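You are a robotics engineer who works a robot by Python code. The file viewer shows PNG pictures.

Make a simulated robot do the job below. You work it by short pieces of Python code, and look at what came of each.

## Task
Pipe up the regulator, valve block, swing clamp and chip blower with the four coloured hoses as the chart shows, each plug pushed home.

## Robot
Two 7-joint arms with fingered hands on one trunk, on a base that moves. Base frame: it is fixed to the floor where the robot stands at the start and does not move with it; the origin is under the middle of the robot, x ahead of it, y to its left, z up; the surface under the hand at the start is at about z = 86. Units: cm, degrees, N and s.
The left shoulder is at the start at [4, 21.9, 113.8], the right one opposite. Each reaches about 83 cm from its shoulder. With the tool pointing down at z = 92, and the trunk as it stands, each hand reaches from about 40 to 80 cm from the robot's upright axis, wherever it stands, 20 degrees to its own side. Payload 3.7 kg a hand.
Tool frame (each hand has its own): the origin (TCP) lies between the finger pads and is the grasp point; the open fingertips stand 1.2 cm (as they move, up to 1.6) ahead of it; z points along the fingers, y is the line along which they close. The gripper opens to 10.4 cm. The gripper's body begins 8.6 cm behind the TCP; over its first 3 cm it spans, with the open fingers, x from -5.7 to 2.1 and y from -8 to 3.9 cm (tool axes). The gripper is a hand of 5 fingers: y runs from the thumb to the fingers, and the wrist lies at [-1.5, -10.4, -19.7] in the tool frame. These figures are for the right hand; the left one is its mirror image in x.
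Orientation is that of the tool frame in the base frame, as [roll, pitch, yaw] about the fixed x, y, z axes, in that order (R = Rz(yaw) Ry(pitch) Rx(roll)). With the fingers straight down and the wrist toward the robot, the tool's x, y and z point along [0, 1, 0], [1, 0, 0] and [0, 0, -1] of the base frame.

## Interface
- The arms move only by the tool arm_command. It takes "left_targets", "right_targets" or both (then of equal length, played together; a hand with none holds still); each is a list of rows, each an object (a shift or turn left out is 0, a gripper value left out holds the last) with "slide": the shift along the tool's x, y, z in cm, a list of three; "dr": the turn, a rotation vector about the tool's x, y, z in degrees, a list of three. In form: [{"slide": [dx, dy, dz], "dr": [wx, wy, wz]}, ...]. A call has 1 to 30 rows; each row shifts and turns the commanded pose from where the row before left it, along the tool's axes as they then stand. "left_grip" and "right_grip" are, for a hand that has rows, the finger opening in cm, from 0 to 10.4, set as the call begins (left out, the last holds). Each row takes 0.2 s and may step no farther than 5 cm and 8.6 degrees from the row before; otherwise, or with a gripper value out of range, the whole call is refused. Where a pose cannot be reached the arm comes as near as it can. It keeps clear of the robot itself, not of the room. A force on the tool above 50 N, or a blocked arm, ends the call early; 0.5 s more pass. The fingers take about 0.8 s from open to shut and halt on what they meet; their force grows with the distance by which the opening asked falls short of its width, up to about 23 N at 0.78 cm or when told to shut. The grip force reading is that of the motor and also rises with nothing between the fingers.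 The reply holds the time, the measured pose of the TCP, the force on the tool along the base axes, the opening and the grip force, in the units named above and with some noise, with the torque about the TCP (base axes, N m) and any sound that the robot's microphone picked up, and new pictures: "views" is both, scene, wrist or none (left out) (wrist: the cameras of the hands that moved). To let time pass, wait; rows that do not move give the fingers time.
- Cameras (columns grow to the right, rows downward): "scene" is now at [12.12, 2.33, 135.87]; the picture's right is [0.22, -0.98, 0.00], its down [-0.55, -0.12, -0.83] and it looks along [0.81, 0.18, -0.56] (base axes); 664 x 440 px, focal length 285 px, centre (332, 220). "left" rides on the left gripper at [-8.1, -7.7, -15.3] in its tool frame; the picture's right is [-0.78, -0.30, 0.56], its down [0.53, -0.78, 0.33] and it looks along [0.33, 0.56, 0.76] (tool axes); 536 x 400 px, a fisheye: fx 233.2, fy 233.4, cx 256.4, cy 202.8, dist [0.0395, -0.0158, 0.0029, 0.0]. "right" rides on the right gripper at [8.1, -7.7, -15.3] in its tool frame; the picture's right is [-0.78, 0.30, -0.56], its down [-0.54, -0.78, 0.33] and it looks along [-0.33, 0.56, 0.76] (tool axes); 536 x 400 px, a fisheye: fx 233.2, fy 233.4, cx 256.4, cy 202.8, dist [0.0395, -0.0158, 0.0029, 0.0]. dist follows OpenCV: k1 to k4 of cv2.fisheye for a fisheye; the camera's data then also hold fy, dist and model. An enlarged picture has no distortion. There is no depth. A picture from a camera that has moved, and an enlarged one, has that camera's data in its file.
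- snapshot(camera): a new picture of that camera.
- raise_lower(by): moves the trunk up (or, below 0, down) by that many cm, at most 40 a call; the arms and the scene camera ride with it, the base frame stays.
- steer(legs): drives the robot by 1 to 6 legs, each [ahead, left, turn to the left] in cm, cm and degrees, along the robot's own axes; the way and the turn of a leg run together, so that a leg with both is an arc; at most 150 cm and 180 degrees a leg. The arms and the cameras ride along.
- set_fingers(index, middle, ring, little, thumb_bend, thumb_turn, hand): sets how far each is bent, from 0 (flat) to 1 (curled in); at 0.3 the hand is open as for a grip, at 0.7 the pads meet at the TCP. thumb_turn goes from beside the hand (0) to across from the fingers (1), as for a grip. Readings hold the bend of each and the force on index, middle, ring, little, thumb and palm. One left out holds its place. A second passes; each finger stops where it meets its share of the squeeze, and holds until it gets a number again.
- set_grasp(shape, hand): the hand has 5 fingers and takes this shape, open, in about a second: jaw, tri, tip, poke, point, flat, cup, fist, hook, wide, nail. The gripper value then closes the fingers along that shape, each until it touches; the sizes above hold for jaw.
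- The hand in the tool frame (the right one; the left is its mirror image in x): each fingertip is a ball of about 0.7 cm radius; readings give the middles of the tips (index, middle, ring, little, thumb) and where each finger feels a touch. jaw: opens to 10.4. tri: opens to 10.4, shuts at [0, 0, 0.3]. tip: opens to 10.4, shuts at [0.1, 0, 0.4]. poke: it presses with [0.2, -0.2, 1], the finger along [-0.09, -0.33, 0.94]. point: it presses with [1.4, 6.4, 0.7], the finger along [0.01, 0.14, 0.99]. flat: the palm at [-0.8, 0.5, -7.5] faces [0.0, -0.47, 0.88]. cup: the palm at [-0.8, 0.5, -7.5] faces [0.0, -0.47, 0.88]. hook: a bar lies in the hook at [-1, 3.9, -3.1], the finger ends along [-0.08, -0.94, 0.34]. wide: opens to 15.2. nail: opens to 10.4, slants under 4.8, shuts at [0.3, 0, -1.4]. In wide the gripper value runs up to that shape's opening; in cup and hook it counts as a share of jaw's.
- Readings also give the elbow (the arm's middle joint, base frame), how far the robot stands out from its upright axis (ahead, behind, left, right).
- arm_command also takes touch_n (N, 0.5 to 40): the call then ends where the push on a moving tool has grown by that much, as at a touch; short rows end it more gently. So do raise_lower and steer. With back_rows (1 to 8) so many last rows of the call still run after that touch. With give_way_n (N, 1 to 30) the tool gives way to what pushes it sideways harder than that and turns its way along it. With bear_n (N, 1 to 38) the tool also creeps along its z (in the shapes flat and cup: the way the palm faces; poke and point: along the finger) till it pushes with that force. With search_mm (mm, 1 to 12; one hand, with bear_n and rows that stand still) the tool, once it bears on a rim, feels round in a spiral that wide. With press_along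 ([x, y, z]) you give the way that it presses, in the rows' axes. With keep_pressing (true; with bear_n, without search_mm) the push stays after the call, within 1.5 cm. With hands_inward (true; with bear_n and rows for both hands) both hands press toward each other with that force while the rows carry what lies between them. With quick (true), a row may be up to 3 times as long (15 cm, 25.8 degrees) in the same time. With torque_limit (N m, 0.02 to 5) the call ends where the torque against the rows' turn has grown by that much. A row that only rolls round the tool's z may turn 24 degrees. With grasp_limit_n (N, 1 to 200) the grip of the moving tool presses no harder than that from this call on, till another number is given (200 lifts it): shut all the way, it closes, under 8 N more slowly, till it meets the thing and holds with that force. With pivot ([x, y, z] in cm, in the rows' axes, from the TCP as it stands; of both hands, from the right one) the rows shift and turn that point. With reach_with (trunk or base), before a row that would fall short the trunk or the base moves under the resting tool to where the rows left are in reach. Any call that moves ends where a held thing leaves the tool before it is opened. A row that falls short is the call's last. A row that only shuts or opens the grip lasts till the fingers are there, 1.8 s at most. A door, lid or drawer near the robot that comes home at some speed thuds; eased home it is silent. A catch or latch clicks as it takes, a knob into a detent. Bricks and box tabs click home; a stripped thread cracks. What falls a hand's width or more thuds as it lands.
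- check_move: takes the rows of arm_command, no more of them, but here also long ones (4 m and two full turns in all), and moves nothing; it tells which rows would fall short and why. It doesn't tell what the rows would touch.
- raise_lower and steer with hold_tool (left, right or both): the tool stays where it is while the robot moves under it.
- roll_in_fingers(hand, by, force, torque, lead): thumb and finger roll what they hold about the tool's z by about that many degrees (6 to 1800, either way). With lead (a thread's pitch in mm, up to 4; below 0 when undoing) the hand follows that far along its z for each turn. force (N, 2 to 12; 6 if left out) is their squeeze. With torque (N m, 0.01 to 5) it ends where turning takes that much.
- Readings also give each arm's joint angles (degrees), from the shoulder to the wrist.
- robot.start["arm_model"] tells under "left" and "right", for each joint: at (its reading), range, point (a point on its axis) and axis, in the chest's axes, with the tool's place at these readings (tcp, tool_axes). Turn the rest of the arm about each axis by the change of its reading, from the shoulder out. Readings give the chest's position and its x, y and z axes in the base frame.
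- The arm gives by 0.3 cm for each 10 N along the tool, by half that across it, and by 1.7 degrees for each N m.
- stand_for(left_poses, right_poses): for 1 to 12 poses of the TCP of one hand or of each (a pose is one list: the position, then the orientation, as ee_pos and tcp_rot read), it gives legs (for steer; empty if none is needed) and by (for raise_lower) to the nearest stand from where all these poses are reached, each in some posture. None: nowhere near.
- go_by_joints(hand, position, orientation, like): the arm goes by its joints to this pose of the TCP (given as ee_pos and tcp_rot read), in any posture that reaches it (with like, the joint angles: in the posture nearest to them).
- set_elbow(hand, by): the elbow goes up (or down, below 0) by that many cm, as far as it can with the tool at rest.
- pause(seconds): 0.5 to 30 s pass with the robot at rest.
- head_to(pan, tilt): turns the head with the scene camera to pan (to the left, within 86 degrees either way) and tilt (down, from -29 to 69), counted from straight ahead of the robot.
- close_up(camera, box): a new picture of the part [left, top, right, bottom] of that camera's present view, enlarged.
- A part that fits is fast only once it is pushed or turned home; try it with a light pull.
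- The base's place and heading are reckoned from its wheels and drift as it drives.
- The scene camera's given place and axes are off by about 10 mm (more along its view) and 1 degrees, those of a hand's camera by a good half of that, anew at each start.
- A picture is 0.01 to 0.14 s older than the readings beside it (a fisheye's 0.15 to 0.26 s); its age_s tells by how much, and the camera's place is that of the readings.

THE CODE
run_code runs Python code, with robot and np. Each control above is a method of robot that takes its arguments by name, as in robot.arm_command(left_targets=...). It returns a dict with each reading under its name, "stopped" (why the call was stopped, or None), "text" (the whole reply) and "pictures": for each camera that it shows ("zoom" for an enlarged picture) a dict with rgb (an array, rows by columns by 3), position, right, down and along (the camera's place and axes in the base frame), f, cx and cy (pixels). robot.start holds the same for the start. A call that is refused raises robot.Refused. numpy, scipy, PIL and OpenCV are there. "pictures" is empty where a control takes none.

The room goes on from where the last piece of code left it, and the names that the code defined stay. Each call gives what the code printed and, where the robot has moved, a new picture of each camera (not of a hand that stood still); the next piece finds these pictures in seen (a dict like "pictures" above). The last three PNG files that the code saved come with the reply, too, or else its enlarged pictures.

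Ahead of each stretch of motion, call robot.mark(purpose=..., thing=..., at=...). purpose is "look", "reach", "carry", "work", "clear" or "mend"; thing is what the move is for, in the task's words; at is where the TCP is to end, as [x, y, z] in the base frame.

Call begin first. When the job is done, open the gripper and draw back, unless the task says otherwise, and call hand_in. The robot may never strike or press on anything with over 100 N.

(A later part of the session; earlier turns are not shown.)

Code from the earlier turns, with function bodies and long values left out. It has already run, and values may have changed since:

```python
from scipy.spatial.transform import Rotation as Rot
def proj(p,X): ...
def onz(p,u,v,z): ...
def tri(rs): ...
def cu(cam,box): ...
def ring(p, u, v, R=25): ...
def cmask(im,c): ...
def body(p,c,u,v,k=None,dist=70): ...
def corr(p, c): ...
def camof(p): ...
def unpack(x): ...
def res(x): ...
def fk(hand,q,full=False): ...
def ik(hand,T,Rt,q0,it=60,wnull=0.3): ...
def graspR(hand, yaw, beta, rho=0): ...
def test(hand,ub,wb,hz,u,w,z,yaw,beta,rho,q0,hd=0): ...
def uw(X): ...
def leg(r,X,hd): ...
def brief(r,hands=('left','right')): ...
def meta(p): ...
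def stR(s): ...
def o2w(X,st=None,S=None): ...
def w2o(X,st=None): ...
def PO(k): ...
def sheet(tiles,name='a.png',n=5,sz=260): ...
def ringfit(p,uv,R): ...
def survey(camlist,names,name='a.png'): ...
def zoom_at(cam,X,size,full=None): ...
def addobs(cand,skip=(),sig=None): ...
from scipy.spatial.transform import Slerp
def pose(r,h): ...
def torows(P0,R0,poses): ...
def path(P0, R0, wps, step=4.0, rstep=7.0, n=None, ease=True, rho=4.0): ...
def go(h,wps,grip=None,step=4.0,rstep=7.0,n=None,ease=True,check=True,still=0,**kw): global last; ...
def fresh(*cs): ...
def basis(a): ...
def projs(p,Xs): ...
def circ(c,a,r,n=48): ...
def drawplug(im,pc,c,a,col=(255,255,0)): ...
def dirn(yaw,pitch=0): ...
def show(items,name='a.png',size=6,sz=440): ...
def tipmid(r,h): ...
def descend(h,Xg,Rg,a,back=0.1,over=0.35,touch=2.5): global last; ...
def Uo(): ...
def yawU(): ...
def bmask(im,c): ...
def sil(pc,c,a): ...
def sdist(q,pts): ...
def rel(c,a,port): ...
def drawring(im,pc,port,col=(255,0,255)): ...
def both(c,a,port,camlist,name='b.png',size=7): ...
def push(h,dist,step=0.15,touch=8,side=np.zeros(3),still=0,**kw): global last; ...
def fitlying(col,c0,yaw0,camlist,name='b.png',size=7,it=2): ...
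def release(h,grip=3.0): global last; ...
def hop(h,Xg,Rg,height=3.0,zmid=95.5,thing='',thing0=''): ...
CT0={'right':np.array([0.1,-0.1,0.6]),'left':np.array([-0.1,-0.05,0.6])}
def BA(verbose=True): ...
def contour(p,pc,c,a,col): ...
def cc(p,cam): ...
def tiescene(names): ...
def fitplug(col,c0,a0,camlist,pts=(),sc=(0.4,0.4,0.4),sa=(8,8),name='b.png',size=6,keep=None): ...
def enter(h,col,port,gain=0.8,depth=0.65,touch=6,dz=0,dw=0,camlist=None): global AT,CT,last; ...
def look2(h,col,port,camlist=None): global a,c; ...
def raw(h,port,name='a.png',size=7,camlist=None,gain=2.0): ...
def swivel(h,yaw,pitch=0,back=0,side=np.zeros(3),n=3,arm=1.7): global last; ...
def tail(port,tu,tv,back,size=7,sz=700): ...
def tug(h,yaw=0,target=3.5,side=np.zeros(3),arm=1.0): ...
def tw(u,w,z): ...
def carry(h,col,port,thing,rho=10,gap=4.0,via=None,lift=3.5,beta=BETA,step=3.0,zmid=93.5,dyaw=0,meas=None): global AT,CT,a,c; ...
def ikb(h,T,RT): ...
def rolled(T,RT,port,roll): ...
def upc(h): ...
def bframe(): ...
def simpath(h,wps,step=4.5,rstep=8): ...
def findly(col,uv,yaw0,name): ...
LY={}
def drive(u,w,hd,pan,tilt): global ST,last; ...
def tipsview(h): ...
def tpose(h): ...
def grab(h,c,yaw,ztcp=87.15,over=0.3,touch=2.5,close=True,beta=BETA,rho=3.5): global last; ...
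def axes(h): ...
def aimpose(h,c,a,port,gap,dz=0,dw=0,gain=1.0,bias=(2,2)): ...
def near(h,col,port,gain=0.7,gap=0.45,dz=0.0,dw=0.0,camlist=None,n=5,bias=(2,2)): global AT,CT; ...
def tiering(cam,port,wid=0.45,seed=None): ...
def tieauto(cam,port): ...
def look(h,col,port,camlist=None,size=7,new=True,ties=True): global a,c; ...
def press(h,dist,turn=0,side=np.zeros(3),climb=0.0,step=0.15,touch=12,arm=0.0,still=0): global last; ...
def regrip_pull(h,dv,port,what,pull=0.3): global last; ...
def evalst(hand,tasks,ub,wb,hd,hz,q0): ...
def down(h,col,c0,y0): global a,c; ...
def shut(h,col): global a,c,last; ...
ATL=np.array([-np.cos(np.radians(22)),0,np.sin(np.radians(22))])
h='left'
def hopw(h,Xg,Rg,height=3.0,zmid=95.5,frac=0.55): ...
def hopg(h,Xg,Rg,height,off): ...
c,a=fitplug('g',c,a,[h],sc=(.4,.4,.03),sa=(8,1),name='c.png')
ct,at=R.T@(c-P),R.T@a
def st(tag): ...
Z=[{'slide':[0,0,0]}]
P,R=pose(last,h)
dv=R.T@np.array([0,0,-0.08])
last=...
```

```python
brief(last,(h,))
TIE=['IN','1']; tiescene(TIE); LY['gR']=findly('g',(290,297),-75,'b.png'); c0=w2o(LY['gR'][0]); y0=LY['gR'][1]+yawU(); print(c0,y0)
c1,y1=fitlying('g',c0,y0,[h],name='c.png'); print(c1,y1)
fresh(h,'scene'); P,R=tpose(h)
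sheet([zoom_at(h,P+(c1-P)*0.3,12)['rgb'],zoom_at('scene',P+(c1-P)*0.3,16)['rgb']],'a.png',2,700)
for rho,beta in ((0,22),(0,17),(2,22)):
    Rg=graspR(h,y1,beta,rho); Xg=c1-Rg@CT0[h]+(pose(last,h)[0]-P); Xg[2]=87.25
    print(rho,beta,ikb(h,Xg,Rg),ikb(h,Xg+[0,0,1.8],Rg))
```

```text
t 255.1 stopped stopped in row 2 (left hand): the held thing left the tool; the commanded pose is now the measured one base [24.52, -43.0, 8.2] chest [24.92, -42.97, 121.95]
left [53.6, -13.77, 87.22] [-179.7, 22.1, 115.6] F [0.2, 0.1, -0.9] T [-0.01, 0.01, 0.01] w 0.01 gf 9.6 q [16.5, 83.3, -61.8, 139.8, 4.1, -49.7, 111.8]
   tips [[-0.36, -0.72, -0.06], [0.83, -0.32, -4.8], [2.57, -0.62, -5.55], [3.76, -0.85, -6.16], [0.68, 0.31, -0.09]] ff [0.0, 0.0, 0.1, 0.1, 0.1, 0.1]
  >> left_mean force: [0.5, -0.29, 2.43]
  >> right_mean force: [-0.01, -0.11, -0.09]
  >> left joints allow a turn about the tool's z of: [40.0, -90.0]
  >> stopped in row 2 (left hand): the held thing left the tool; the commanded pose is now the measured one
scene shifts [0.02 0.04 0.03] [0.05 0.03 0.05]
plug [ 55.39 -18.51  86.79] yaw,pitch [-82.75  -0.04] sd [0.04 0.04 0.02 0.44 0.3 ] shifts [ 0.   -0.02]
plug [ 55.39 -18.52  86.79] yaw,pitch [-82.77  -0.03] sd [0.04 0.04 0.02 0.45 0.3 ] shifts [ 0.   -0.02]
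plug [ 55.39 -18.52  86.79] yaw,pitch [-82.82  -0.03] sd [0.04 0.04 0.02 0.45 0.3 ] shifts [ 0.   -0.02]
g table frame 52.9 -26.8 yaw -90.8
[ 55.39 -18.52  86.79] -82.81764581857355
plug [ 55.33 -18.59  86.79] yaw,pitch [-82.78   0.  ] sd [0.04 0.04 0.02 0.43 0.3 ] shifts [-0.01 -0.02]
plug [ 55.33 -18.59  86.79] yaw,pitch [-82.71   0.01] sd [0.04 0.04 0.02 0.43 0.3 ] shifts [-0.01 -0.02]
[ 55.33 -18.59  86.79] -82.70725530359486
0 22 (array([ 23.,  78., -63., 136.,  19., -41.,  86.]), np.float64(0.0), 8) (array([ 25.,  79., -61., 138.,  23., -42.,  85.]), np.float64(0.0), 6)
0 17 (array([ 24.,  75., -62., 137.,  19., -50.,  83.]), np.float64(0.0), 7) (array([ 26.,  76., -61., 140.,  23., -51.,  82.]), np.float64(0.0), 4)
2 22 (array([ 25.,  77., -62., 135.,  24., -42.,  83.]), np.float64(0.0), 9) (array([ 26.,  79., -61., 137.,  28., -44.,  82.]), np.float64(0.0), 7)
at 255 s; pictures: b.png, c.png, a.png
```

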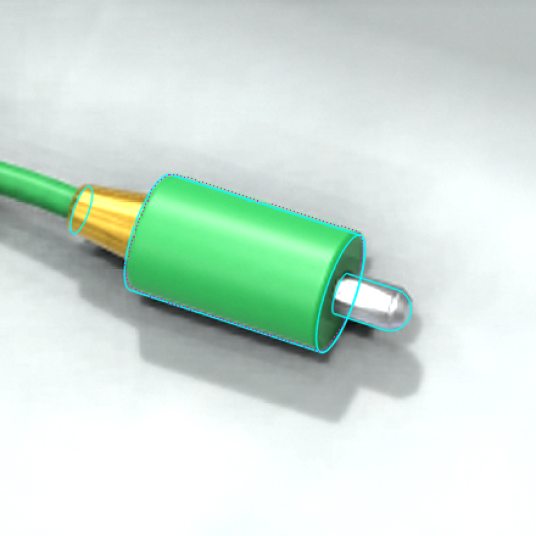

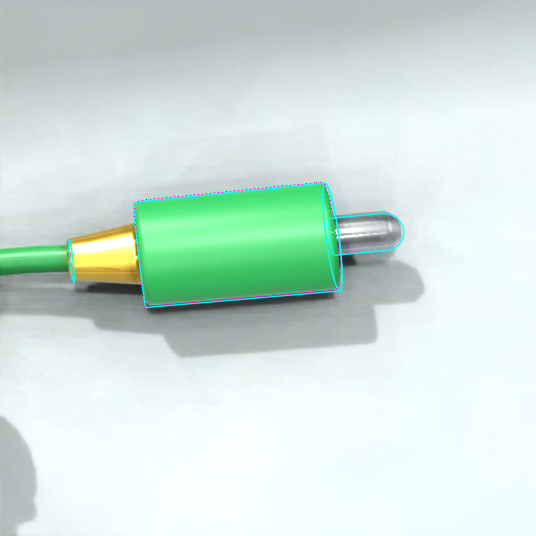

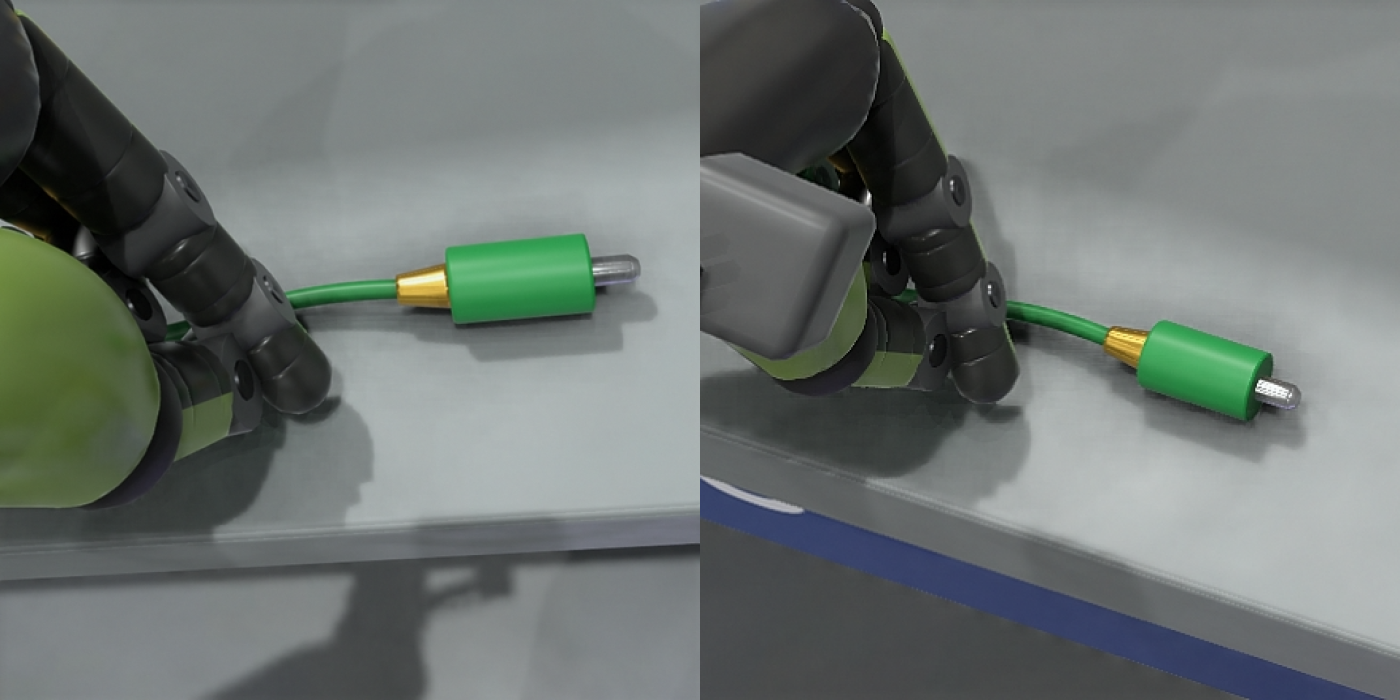

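```python
P0,R0=pose(last,h); Pc,_=tpose(h)
Rg=graspR(h,y1,22,0); Xg=c1-Rg@CT0[h]+(P0-Pc); Xg[2]=87.25
robot.mark(purpose='mend',thing='right plug of the green hose, which slid out of the pinch',at=[float(v) for v in Xg])
mid=Slerp([0,1],Rot.from_matrix(np.array([R0,Rg])))
w1=(P0+(Xg-P0)*[0.2,0.2,0]+[0,0,1.8],mid(0.3).as_matrix())
go(h,[w1],n=2,check=False,grasp_limit_n=200)
wps=[(Xg+[0,0,2.2],Rg)]
go(h,wps,grip=2.3,n=4,check=False)
fresh('scene',h)
c1,y1=fitlying('g',c1,y1,[h]); print(c1,y1)
```

```text
rows 2 miss [ 0.03 -0.01 -0.01] [0.08 0.02 0.3 ]
t 256.0 stopped None base [24.52, -43.01, 8.2] chest [24.93, -42.97, 121.95]
left [53.95, -14.66, 89.01] [-179.8, 22.0, 110.4] F [-0.1, 0.6, -0.4] T [0.03, 0.03, 0.03] w 0.01 gf 23.2 q [19.3, 84.9, -60.3, 141.1, 11.1, -46.8, 104.4]
   tips [[-0.46, -1.29, -0.3], [0.96, -0.14, -5.17], [2.33, -0.71, -6.17], [3.64, -0.83, -6.84], [0.59, 0.82, -0.33]] ff [0.0, 0.0, 0.0, 0.1, 0.0, 0.0]
  >> left joints allow a turn about the tool's z of: [40.0, -100.0]
rows 4 miss [-0.04 -0.05  0.01] [-0.29 -0.13 -0.16]
t 257.3 stopped None base [24.52, -43.0, 8.2] chest [24.94, -42.97, 121.95]
left [55.15, -18.21, 89.46] [179.9, 22.3, 97.1] F [-1.0, -0.2, 0.5] T [-0.01, 0.01, 0.0] w 2.29 gf 0.0 q [24.4, 79.8, -60.2, 138.6, 23.5, -42.3, 84.9]
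   tips [[0.03, 1.85, 0.37], [0.9, -0.29, -4.71], [2.49, -0.72, -5.52], [3.53, -0.77, -6.22], [0.04, -2.06, 0.32]] ff [0.0, 0.0, 0.0, 0.0, 0.1, 0.0]
  >> left joints allow a turn about the tool's z of: [20.0, -100.0]
plug [ 55.44 -18.53  86.79] yaw,pitch [-82.99   0.  ] sd [0.04 0.04 0.02 0.46 0.28] shifts [-0.01 -0.01]
plug [ 55.44 -18.53  86.79] yaw,pitch [-82.93  -0.01] sd [0.04 0.04 0.02 0.45 0.28] shifts [-0.01 -0.01]
[ 55.44 -18.53  86.79] -82.92567276530022
at 257 s; pictures: scene, left, b.png
```

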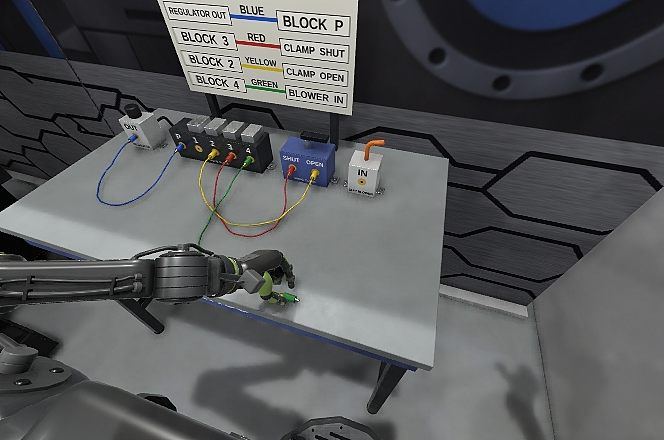

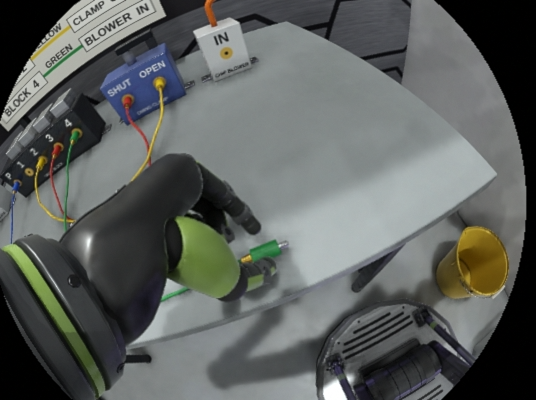

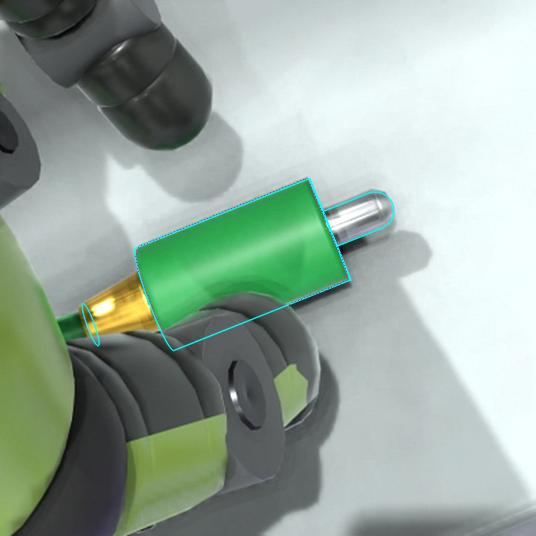

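```python
ct=down(h,'g',c1,y1)
```

```text
t 260.1 stopped stopped in row 10 (left hand): the force on the tool changed by as much as was asked; the commanded pose now lies on the row's line, as far along as the tool got base [24.52, -43.0, 8.2] chest [24.93, -42.97, 121.96]
left [55.34, -18.18, 87.29] [180.0, 21.7, 97.1] F [-0.9, 0.9, 3.2] T [-0.01, 0.05, -0.05] w 2.05 gf 0.0 q [22.3, 77.5, -61.1, 135.8, 20.0, -41.6, 85.3]
   tips [[0.03, 1.85, 0.37], [0.9, -0.29, -4.71], [2.49, -0.72, -5.52], [3.53, -0.77, -6.22], [-0.04, -1.89, 0.39]] ff [0.0, 0.0, 0.1, 0.0, 2.3, 0.0]
  >> left_touch: [-, -, -, -, [0.53, -2.11, 1.17]]
  >> left joints allow a turn about the tool's z of: [20.0, -110.0]
  >> stopped in row 10 (left hand): the force on the tool changed by as much as was asked; the commanded pose now lies on the row's line, as far along as the tool got
aim [ 55.26 -18.19  87.25]
plug [ 55.38 -18.51  86.83] yaw,pitch [-82.69  -0.22] sd [0.04 0.04 0.03 0.57 0.79] shifts [-0.01 -0.02]
in tool [-0.27 -0.17  0.58] [-0.93  0.    0.37]
at 260 s; pictures: scene, left, b.png
```

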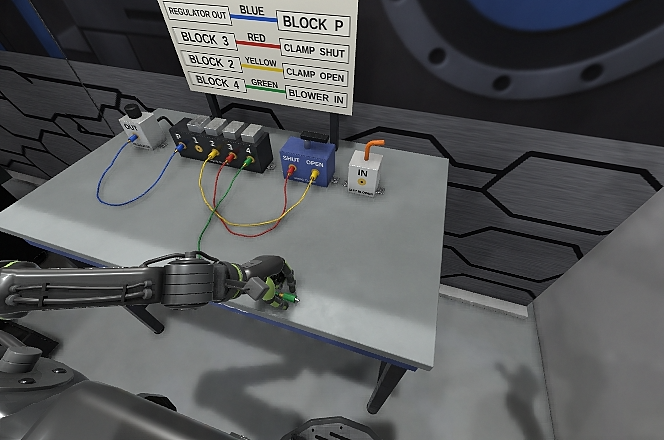

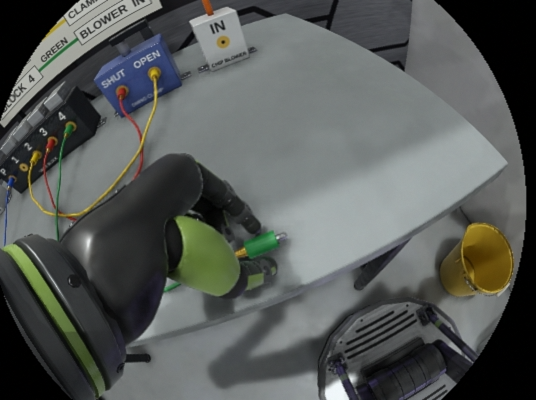

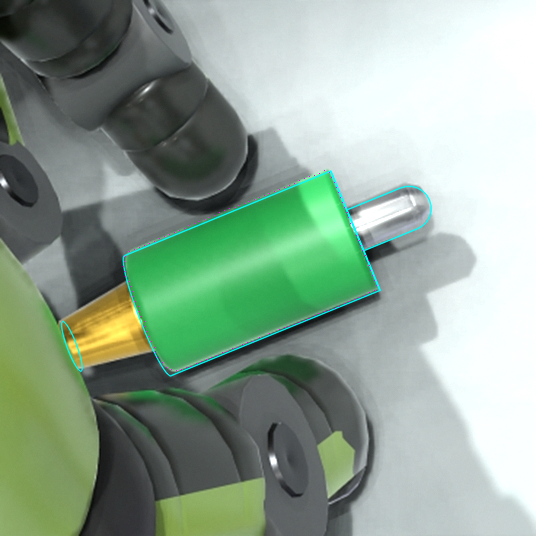

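```python
P0,R0=pose(last,h)
ax=R0@np.array([-0.93,0,0.37]); D=Rot.from_rotvec(ax*np.radians(-2.5)).as_matrix()
piv=P0+R0@np.array([0,0,0.5])
T=piv+D@(P0-piv)+R0@np.array([-0.08,-0.07,0.03]); print(T-P0, (D@R0)[:,1])
last=robot.arm_command(left_targets=torows(P0,R0,[(T,D@R0)])+Z); brief(last,(h,))
fresh(h); P,R=tpose(h)
c,a=fitplug('g',c,a,[h],sc=(.4,.4,.03),sa=(8,1),name='b.png'); print('in tool',R.T@(c-P),R.T@a)
```

```text
[-0.04 -0.09  0.  ] [ 0.99  0.12 -0.04]
t 260.8 stopped None base [24.52, -43.01, 8.2] chest [24.94, -42.99, 121.96]
left [55.18, -18.29, 87.3] [-177.4, 21.6, 97.9] F [0.7, -0.1, 3.0] T [0.02, -0.09, 0.02] w 2.39 gf 0.0 q [24.3, 76.9, -61.3, 135.5, 25.3, -43.1, 82.2]
   tips [[0.03, 1.85, 0.37], [0.9, -0.29, -4.71], [2.49, -0.72, -5.52], [3.53, -0.77, -6.22], [0.01, -1.93, 0.43]] ff [2.6, 0.0, 0.1, 0.1, 0.1, 0.1]
  >> left_touch: [[0.5, 1.96, 1.13], -, -, -, -]
  >> left joints allow a turn about the tool's z of: [20.0, -110.0]
plug [ 55.39 -18.54  86.85] yaw,pitch [-82.52  -0.77] sd [0.04 0.04 0.03 0.55 0.79] shifts [-0.01 -0.02]
in tool [-0.12 -0.08  0.46] [-0.92  0.01  0.38]
at 261 s; pictures: scene, left, b.png
```

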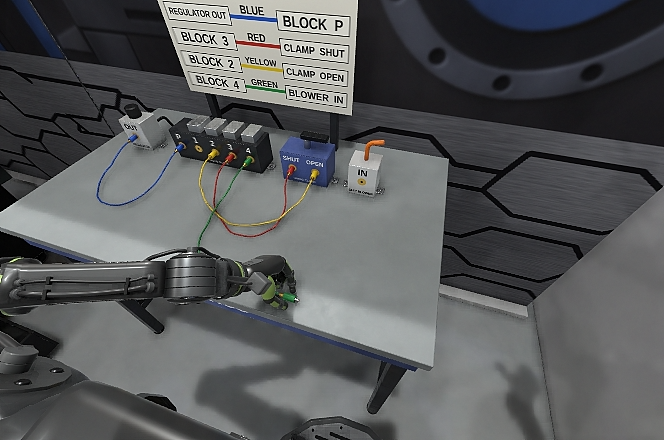

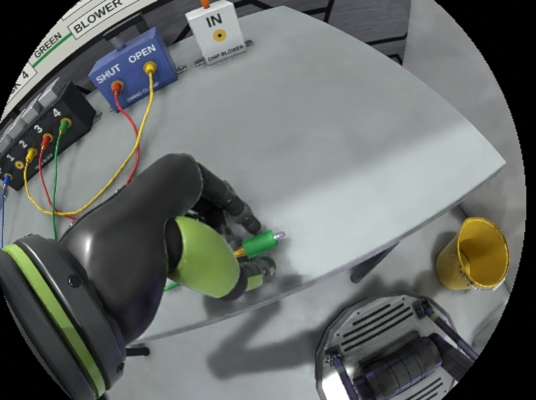

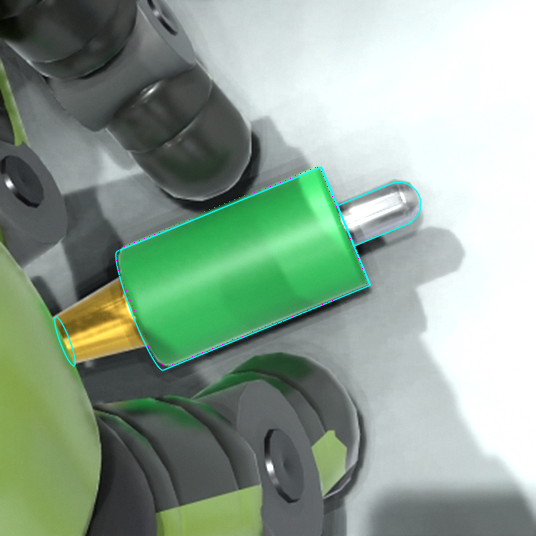

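```python
P,R=pose(last,h); dv=R.T@np.array([0,0,0.05])
last=robot.arm_command(left_targets=[{'slide':[float(v) for v in dv]}]); st('ease')
ct,at=shut(h,'g')
```

```text
ease t 261.3 pos [55.17, -18.26, 87.33] w 2.39 gf 0.1 ff 0.8 0.0 [[0.57, 1.89, 1.08], None, None, None, None] None
t 262.6 stopped None base [24.52, -43.0, 8.2] chest [24.93, -42.98, 121.96]
left [55.2, -18.3, 87.34] [-177.3, 21.6, 98.1] F [0.0, 0.3, 2.3] T [-0.01, 0.0, 0.0] w 0.92 gf 17.4 q [24.4, 76.8, -61.3, 135.5, 25.6, -43.3, 82.1]
   tips [[-0.02, 0.9, 0.39], [0.79, -0.32, -5.15], [2.5, -0.67, -5.9], [3.68, -0.79, -6.54], [0.02, -1.23, 0.16]] ff [20.0, 0.0, 0.0, 0.0, 21.1, 0.0]
  >> left_mean force: [0.4, -0.01, 0.47]
  >> left_touch: [[-0.03, 0.6, 0.59], -, -, -, [0.01, -0.89, 0.44]]
  >> right_mean force: [0.13, -0.03, 0.1]
  >> left joints allow a turn about the tool's z of: [20.0, -110.0]
plug [ 55.21 -18.52  86.86] yaw,pitch [-83.85  -0.74] sd [0.04 0.04 0.03 0.49 0.64] shifts [-0.01 -0.01]
in tool [-0.17 -0.35  0.63] [-0.92 -0.02  0.38]
at 263 s; pictures: scene, left, c.png
```

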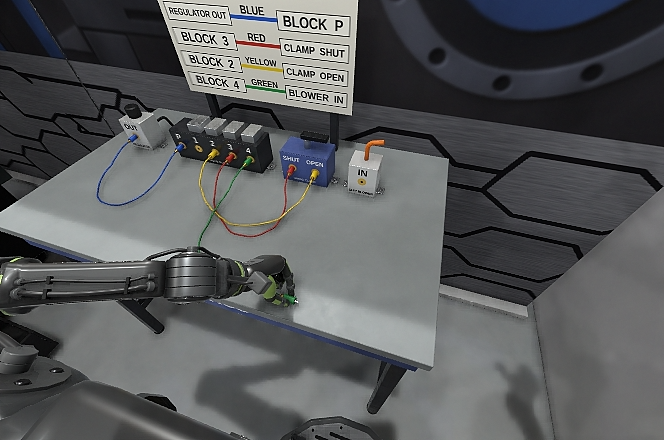

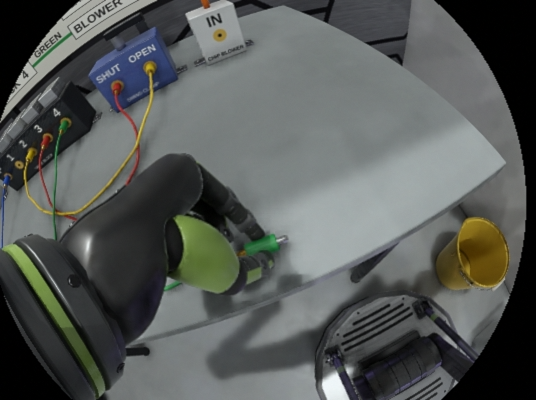

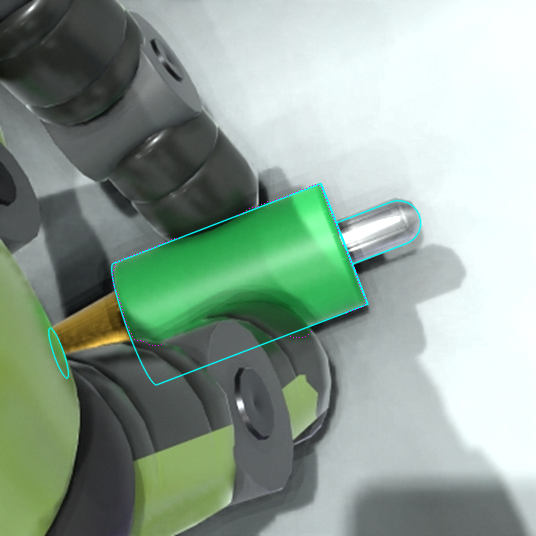

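```python
last=robot.pause(seconds=0.5); brief(last,(h,))
fresh(h); P,R=tpose(h)
c,a=fitplug('g',c,a,[h],sc=(.4,.4,.03),sa=(8,1),name='c.png'); ct,at=R.T@(c-P),R.T@a; print('in tool',ct,at)
```

```text
t 263.1 stopped None base [24.52, -43.0, 8.2] chest [24.93, -42.99, 121.96]
left [55.26, -18.16, 87.27] [-177.3, 21.6, 98.1] F [-0.8, -0.2, 2.6] T [0.0, 0.02, 0.0] w 0.86 gf 22.5 q [24.4, 76.9, -61.3, 135.5, 25.7, -43.3, 82.1]
   tips [[-0.02, 0.9, 0.39], [0.95, -0.31, -5.56], [2.42, -0.71, -6.29], [3.57, -0.69, -6.9], [0.02, -1.23, 0.16]] ff [16.2, 0.1, 0.0, 0.1, 17.2, 0.0]
  >> left_mean force: [0.13, -0.1, 2.55]
  >> left_touch: [[0.03, 0.62, 0.51], -, -, -, [0.04, -0.75, 0.44]]
  >> right_mean force: [-0.15, 0.03, -0.24]
plug [ 55.22 -18.53  86.87] yaw,pitch [-84.89  -1.27] sd [0.04 0.04 0.03 0.5  0.67] shifts [-0.01 -0.01]
in tool [-0.16 -0.34  0.63] [-0.92 -0.03  0.39]
at 263 s; pictures: scene, c.png
```

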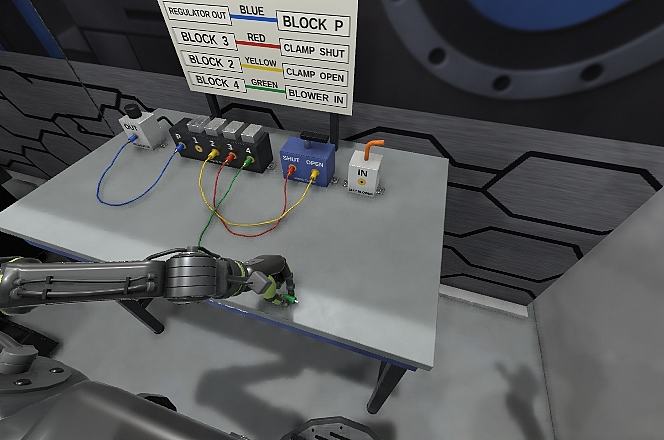

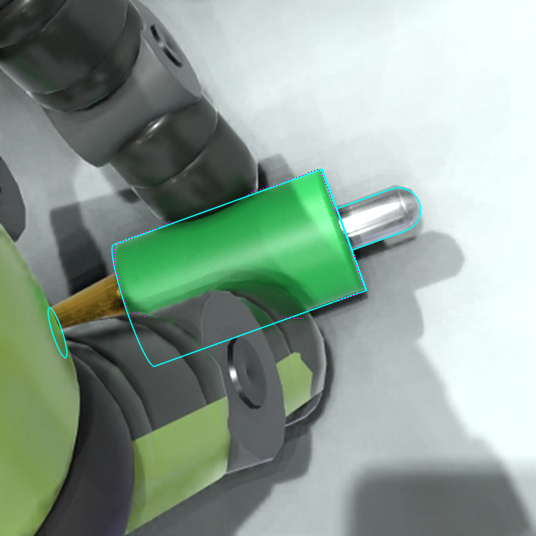

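```python
TIE=['1','IN']
ok=carry(h,'g','IN','right plug of the green hose',rho=24,gap=3.0,lift=2.5,via=[(tw(59,-29,92.5),0.18),(tw(72,-33,93.5),0.65)],dyaw=3,meas=(ct+[0.1,0.12,0.1],ATL))
if ok:
    TIE=['1']
    look(h,'g','IN',new=False)
```

```text
18 every row is in reach
left fingertips at the last pose, as now bent (base frame): [[86.1, -19.8, 90.8], [82.8, -19.4, 95.9], [81.2, -20.0, 96.3], [79.9, -20.2, 96.4], [86.3, -21.7, 91.8]]
rows 18 miss [-0.01 -0.08  0.06] [-0.29  0.12 -0.15]
t 267.8 stopped None base [24.52, -43.01, 8.2] chest [24.94, -43.11, 121.88]
left [86.09, -20.38, 91.41] [-154.1, 19.8, -159.7] F [-0.8, -0.6, 0.4] T [0.01, 0.02, -0.01] w 0.91 gf 9.9 q [57.4, 12.3, -47.4, 67.1, 23.6, -98.6, 136.3]
   tips [[-0.13, 1.03, 0.5], [0.81, -0.19, -5.92], [2.52, -0.41, -6.58], [3.65, -0.44, -7.08], [0.01, -1.26, 0.4]] ff [8.4, 0.1, 0.0, 0.1, 8.7, 0.0]
  >> left_touch: [[0.04, 0.58, 0.48], -, -, -, [0.01, -0.84, 0.41]]
  >> left joints allow a turn about the tool's z of: [220.0, -60.0]
ring shift left [-0.18 -0.19 -0.04] extent ratio 0.97
scene shifts [0.04 0.03 0.05]
plug [ 86.59 -20.84  90.68] yaw,pitch [9.97 2.6 ] sd [0.04 0.03 0.05 0.32 0.76] shifts [ 0.01  0.05 -0.05 -0.03]
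pin tip - port (along,left,up) [-2.95 -0.2  -0.07] yaw err 1.9 pitch 2.6
in tool [-0.14 -0.18  0.84] [-0.94 -0.03  0.34] was [-0.06 -0.22  0.73] [-0.93  0.    0.37]
at 268 s; pictures: scene, left, a.png, b.png
```

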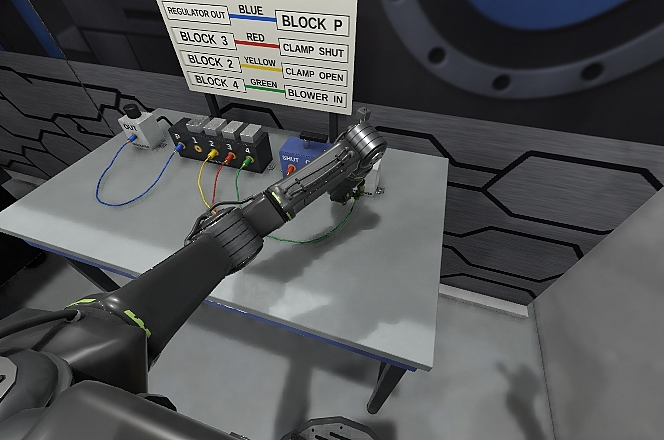

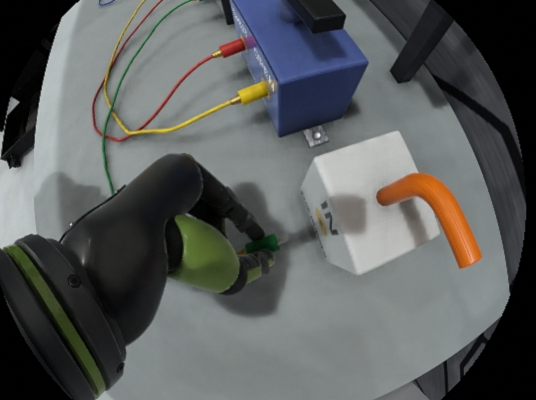

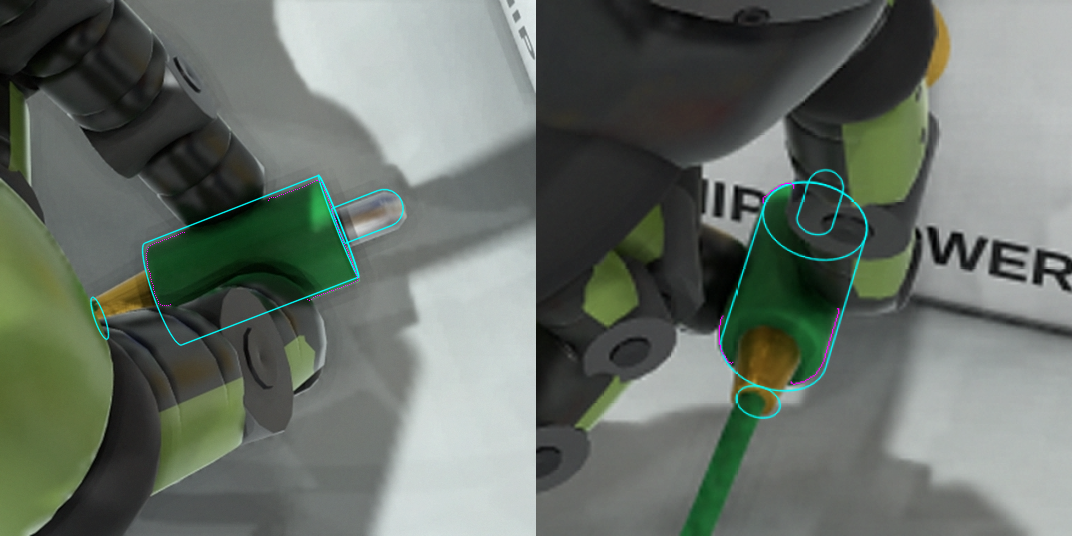

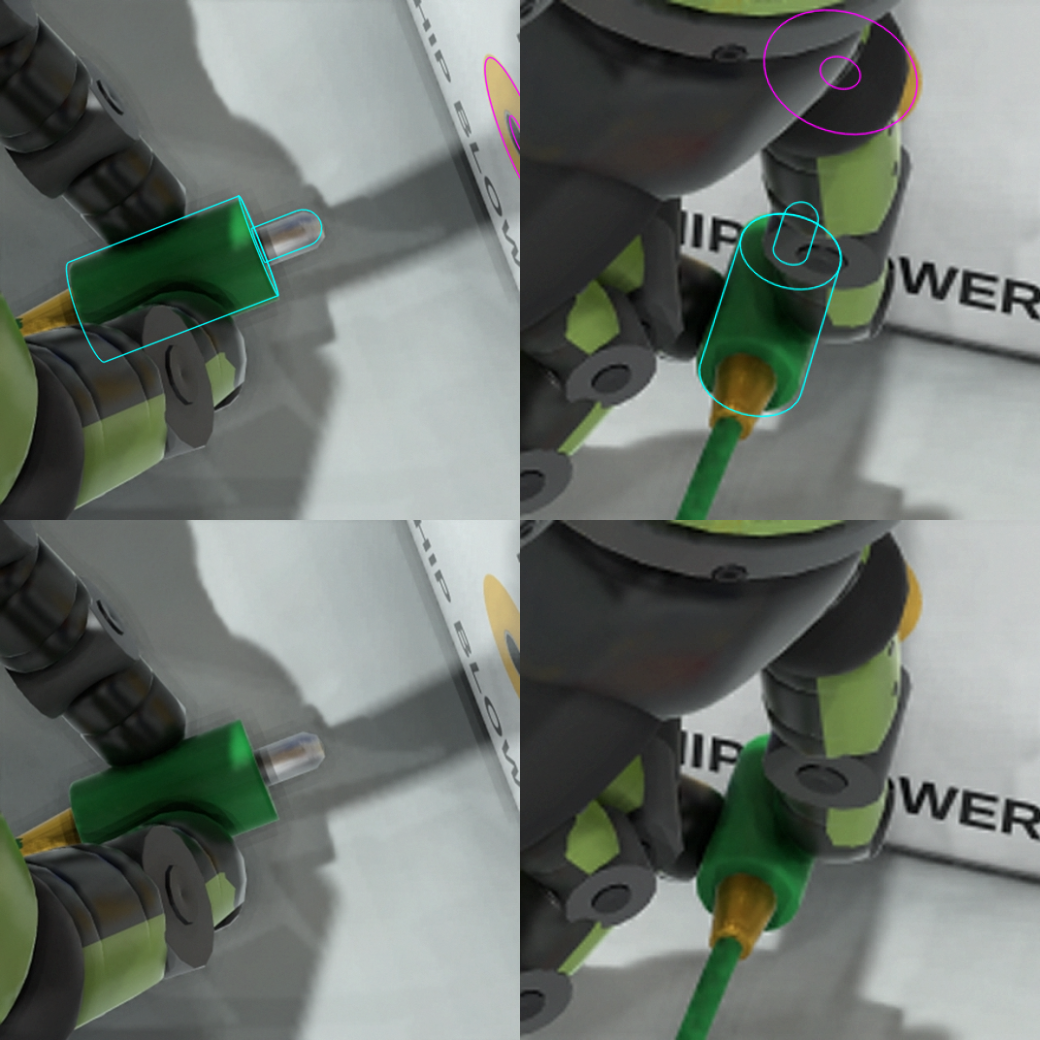

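```python
near(h,'g','IN',gain=0.7,bias=(2.5,2),n=4)
```

```text
rows 4 miss [-0.07 -0.    0.09] [ 0.07 -0.24  0.25]
t 268.9 stopped None base [24.52, -43.0, 8.2] chest [24.97, -43.11, 121.88]
left [88.51, -19.81, 91.74] [-154.8, 16.3, -160.0] F [-0.6, -0.2, -0.3] T [-0.02, 0.0, 0.01] w 0.91 gf 10.1 q [63.4, 7.6, -46.6, 52.1, 25.1, -95.5, 130.5]
   tips [[-0.13, 1.03, 0.5], [0.81, -0.19, -5.92], [2.52, -0.41, -6.58], [3.65, -0.44, -7.08], [0.01, -1.26, 0.4]] ff [8.4, 0.0, 0.1, 0.1, 8.6, 0.0]
  >> left_touch: [[-0.04, 0.62, 0.48], -, -, -, [-0.04, -0.83, 0.38]]
  >> left joints allow a turn about the tool's z of: [190.0, -30.0]
no ring max() iterable argument is empty
ring shift left [-0.42 -0.02 -0.01] extent ratio 0.96
scene shifts [0.04 0.03 0.05]
plug [ 88.72 -20.32  91.15] yaw,pitch [ 9.62 -3.92] sd [0.03 0.03 0.05 0.3  0.61] shifts [-0.03 -0.01  0.03 -0.02]
pin tip - port (along,left,up) [-0.77  0.01  0.16] yaw err 1.6 pitch -3.9
in tool [-0.09 -0.32  0.78] [-0.92 -0.02  0.39] was [-0.14 -0.18  0.84] [-0.94 -0.03  0.34]
at 269 s; pictures: scene, left, a.png, b.png
```

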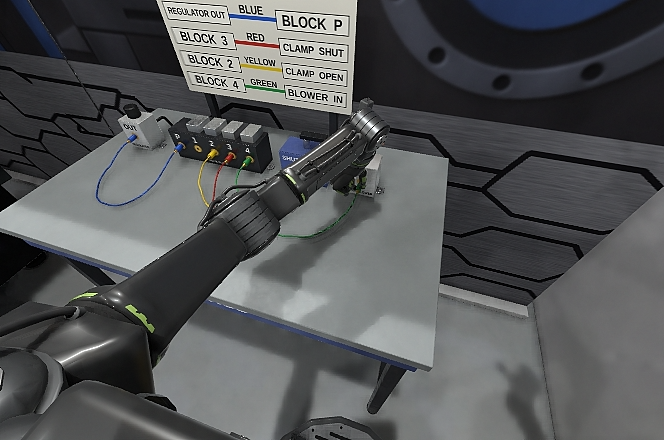

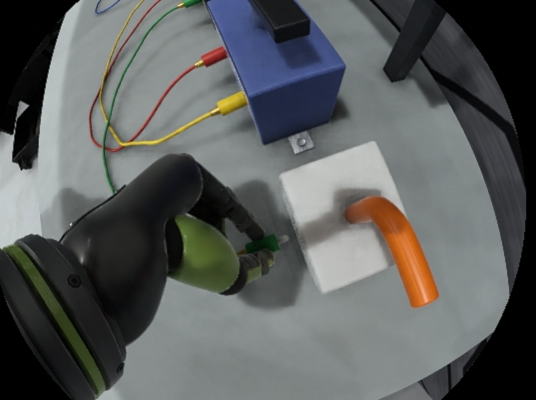

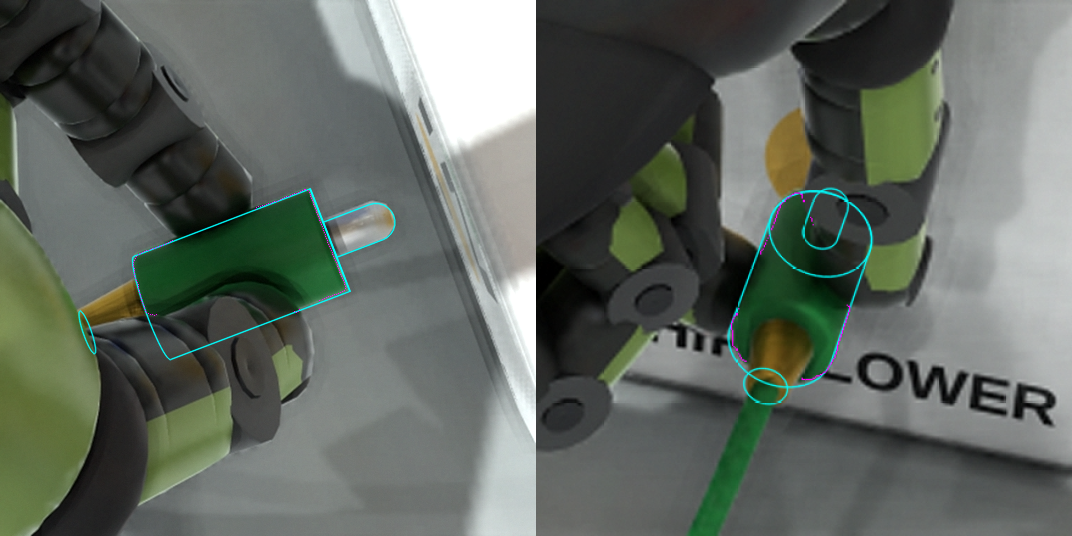

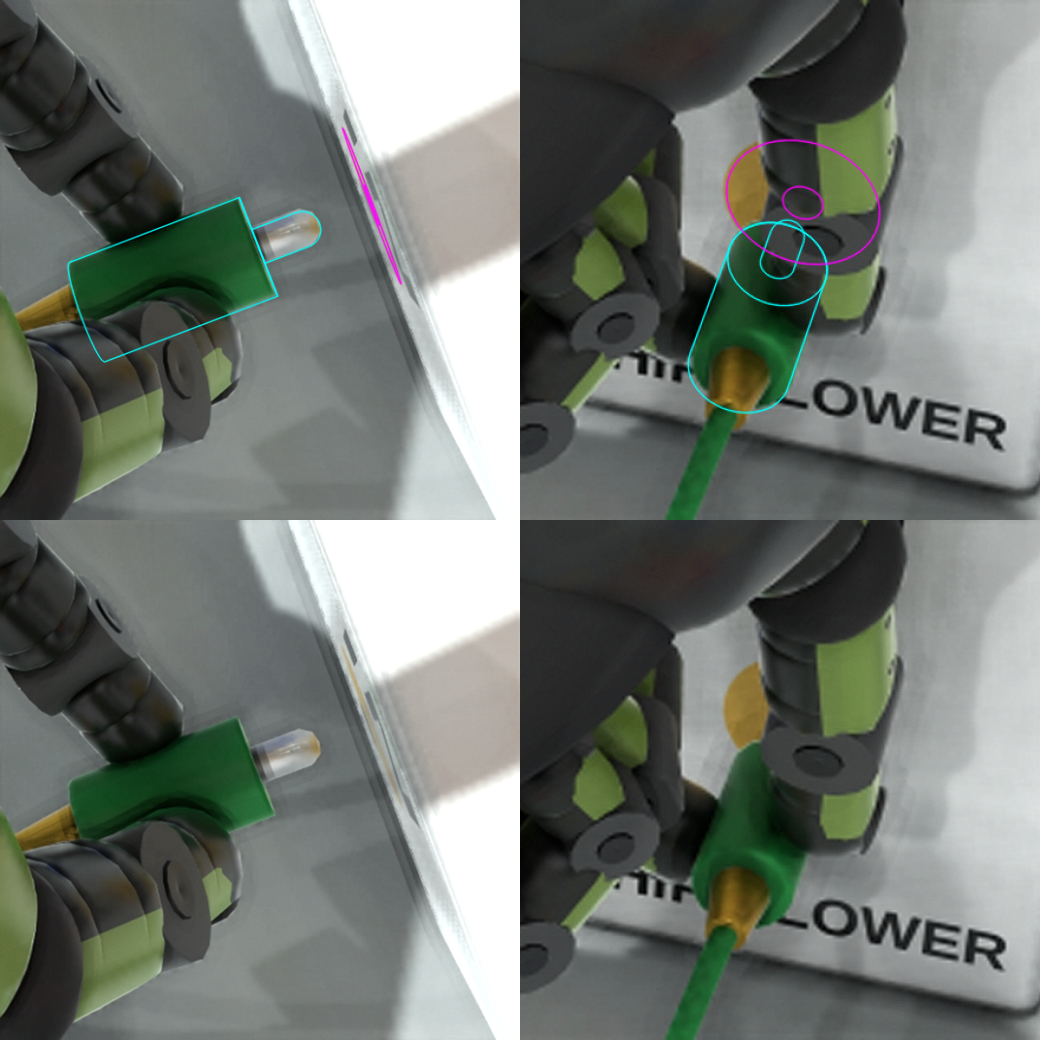

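```python
def press2(h,dist,turn=0,pitch=0,side=np.zeros(3),climb=0.0,step=0.15,touch=12,arm=0.0,still=0,early=0.5):
    global last
    P0,R0=pose(last,h); u,y,up=axes(h); w=np.cross([0,0,1],u); piv=P0+R0@CT0[h]+u*arm; n=int(np.ceil(abs(dist)/step)); ps=[]
    ax=np.cross(u,y)
    for i in range(1,n+1):
        f=i/n; e=min(1,f/early)
        D=Rot.from_rotvec(ax*np.radians(turn*f)).as_matrix()@Rot.from_rotvec(-w*np.radians(pitch*e)).as_matrix(); g=min(1,f*1.5)
        ps.append((piv+D@(P0-piv)+u*dist*f+np.array(side)*min(1,i/2)+up*climb*g,D@R0))
    kw={'touch_n':touch} if touch else {}
    last=robot.arm_command(**{h+'_targets':torows(P0,R0,ps)+[{'slide':[0,0,0]}]*still},**kw); brief(last,(h,))
    F=np.array(last.get(h+'_mean force',last[h+'_force']) if still else last[h+'_force']); d=pose(last,h)[0]-P0; print('went (u,index,up)',np.array([d@u,d@y,d@up]),'F',np.array([F@u,F@y,F@up]))
P,R=pose(last,h)
robot.mark(purpose='work',thing='right plug of the green hose into blower port IN',at=[float(v) for v in P+Uo()*1.7+[0,0,-0.15]])
press2(h,1.3,turn=0.5,pitch=2.0,arm=2.2,side=np.array([0,0,-0.07]),touch=5)
raw('left','IN',gain=1.5)
```

```text
t 271.3 stopped stopped in row 9 (left hand): the force on the tool changed by as much as was asked; the commanded pose now lies on the row's line, as far along as the tool got base [24.52, -43.0, 8.2] chest [24.92, -43.08, 121.88]
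left [89.39, -19.65, 91.48] [-154.4, 17.9, -159.8] F [-2.3, 1.7, 0.5] T [-0.03, 0.04, -0.01] w 0.69 gf 23.2 q [63.6, 7.1, -46.7, 50.4, 24.0, -92.9, 130.5]
   tips [[-0.05, 0.99, 0.4], [0.81, -0.19, -5.92], [2.52, -0.41, -6.58], [3.65, -0.44, -7.08], [0.23, -1.09, 0.31]] ff [18.4, 0.1, 0.0, 0.0, 16.7, 0.1]
  >> left_touch: [[-0.15, 0.58, 0.5], -, -, -, [0.04, -0.65, 0.57]]
  >> left joints allow a turn about the tool's z of: [180.0, -20.0]
  >> stopped in row 9 (left hand): the force on the tool changed by as much as was asked; the commanded pose now lies on the row's line, as far along as the tool got
went (u,index,up) [ 0.89  0.14 -0.22] F [-2.04  1.62  1.28]
at 271 s; pictures: scene, left, a.png
```

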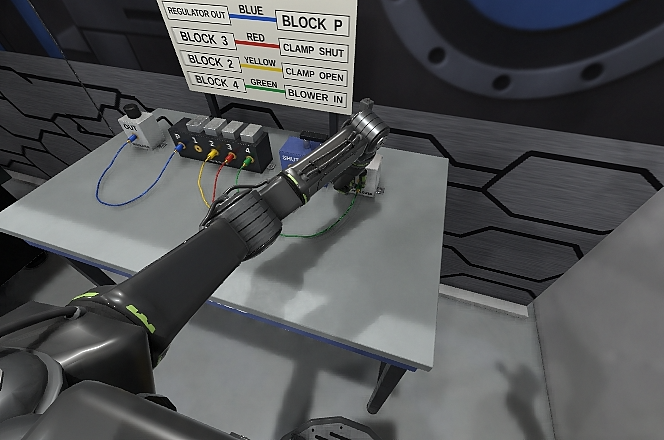

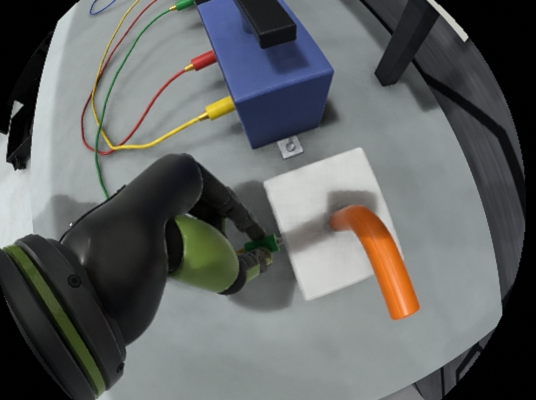

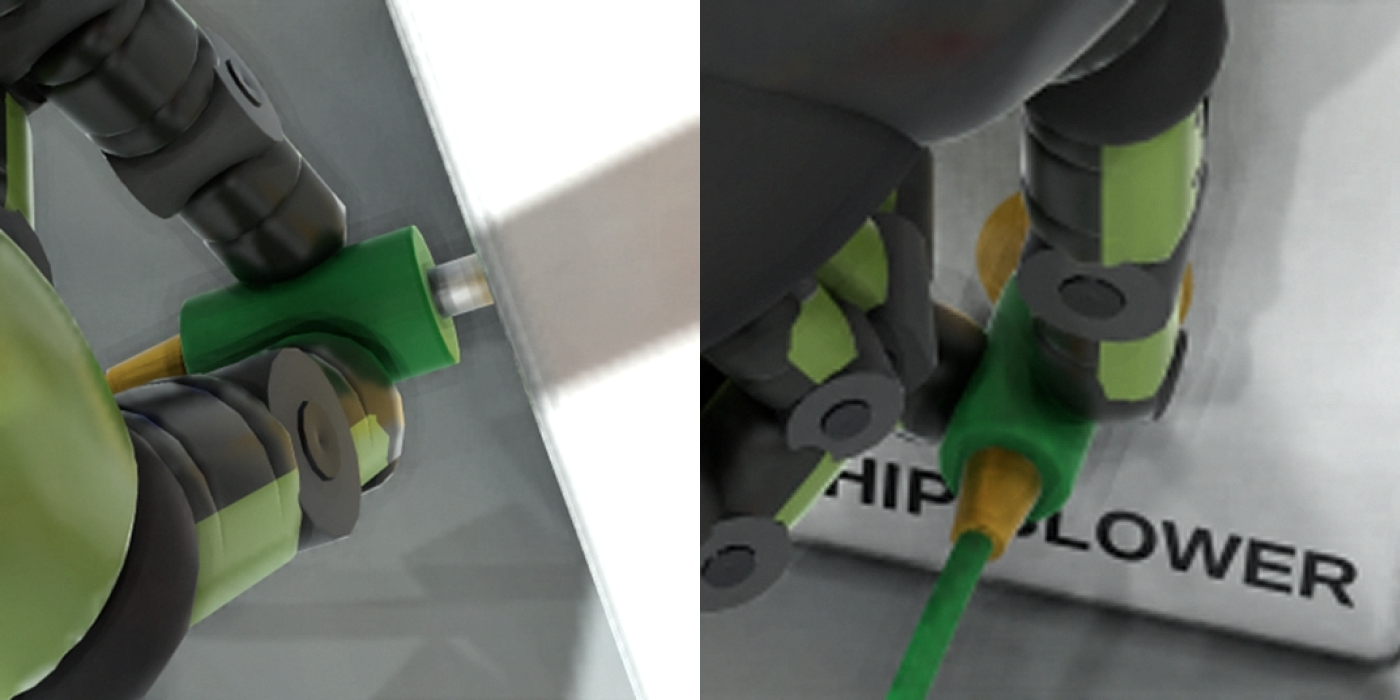

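```python
fresh(h,'scene'); tiescene(TIE)
P,R=tpose(h); u=Uo()
a0=u*np.cos(np.radians(6))+np.array([0,0,np.sin(np.radians(6))]); c0_=PO('IN')+u*0.15-a0*2.21
c,a=fitplug('g',c0_,a0,[h,'scene'],sc=(.3,.3,.25),sa=(6,8),size=7,name='a.png'); rel(c,a,'IN'); print('in tool',R.T@(c-P),R.T@a)
both(c,a,'IN',[h,'scene'])
```

```text
scene shifts [0.05 0.03 0.05]
plug [ 89.83 -20.04  90.6 ] yaw,pitch [6.69 1.04] sd [0.04 0.03 0.05 0.3  0.91] shifts [ 0.01 -0.02  0.    0.03]
pin tip - port (along,left,up) [ 0.37  0.01 -0.2 ] yaw err -1.3 pitch 1.0
in tool [ 0.18 -0.06  1.14] [-0.93 -0.09  0.35]
at 271 s; pictures: a.png, b.png
```

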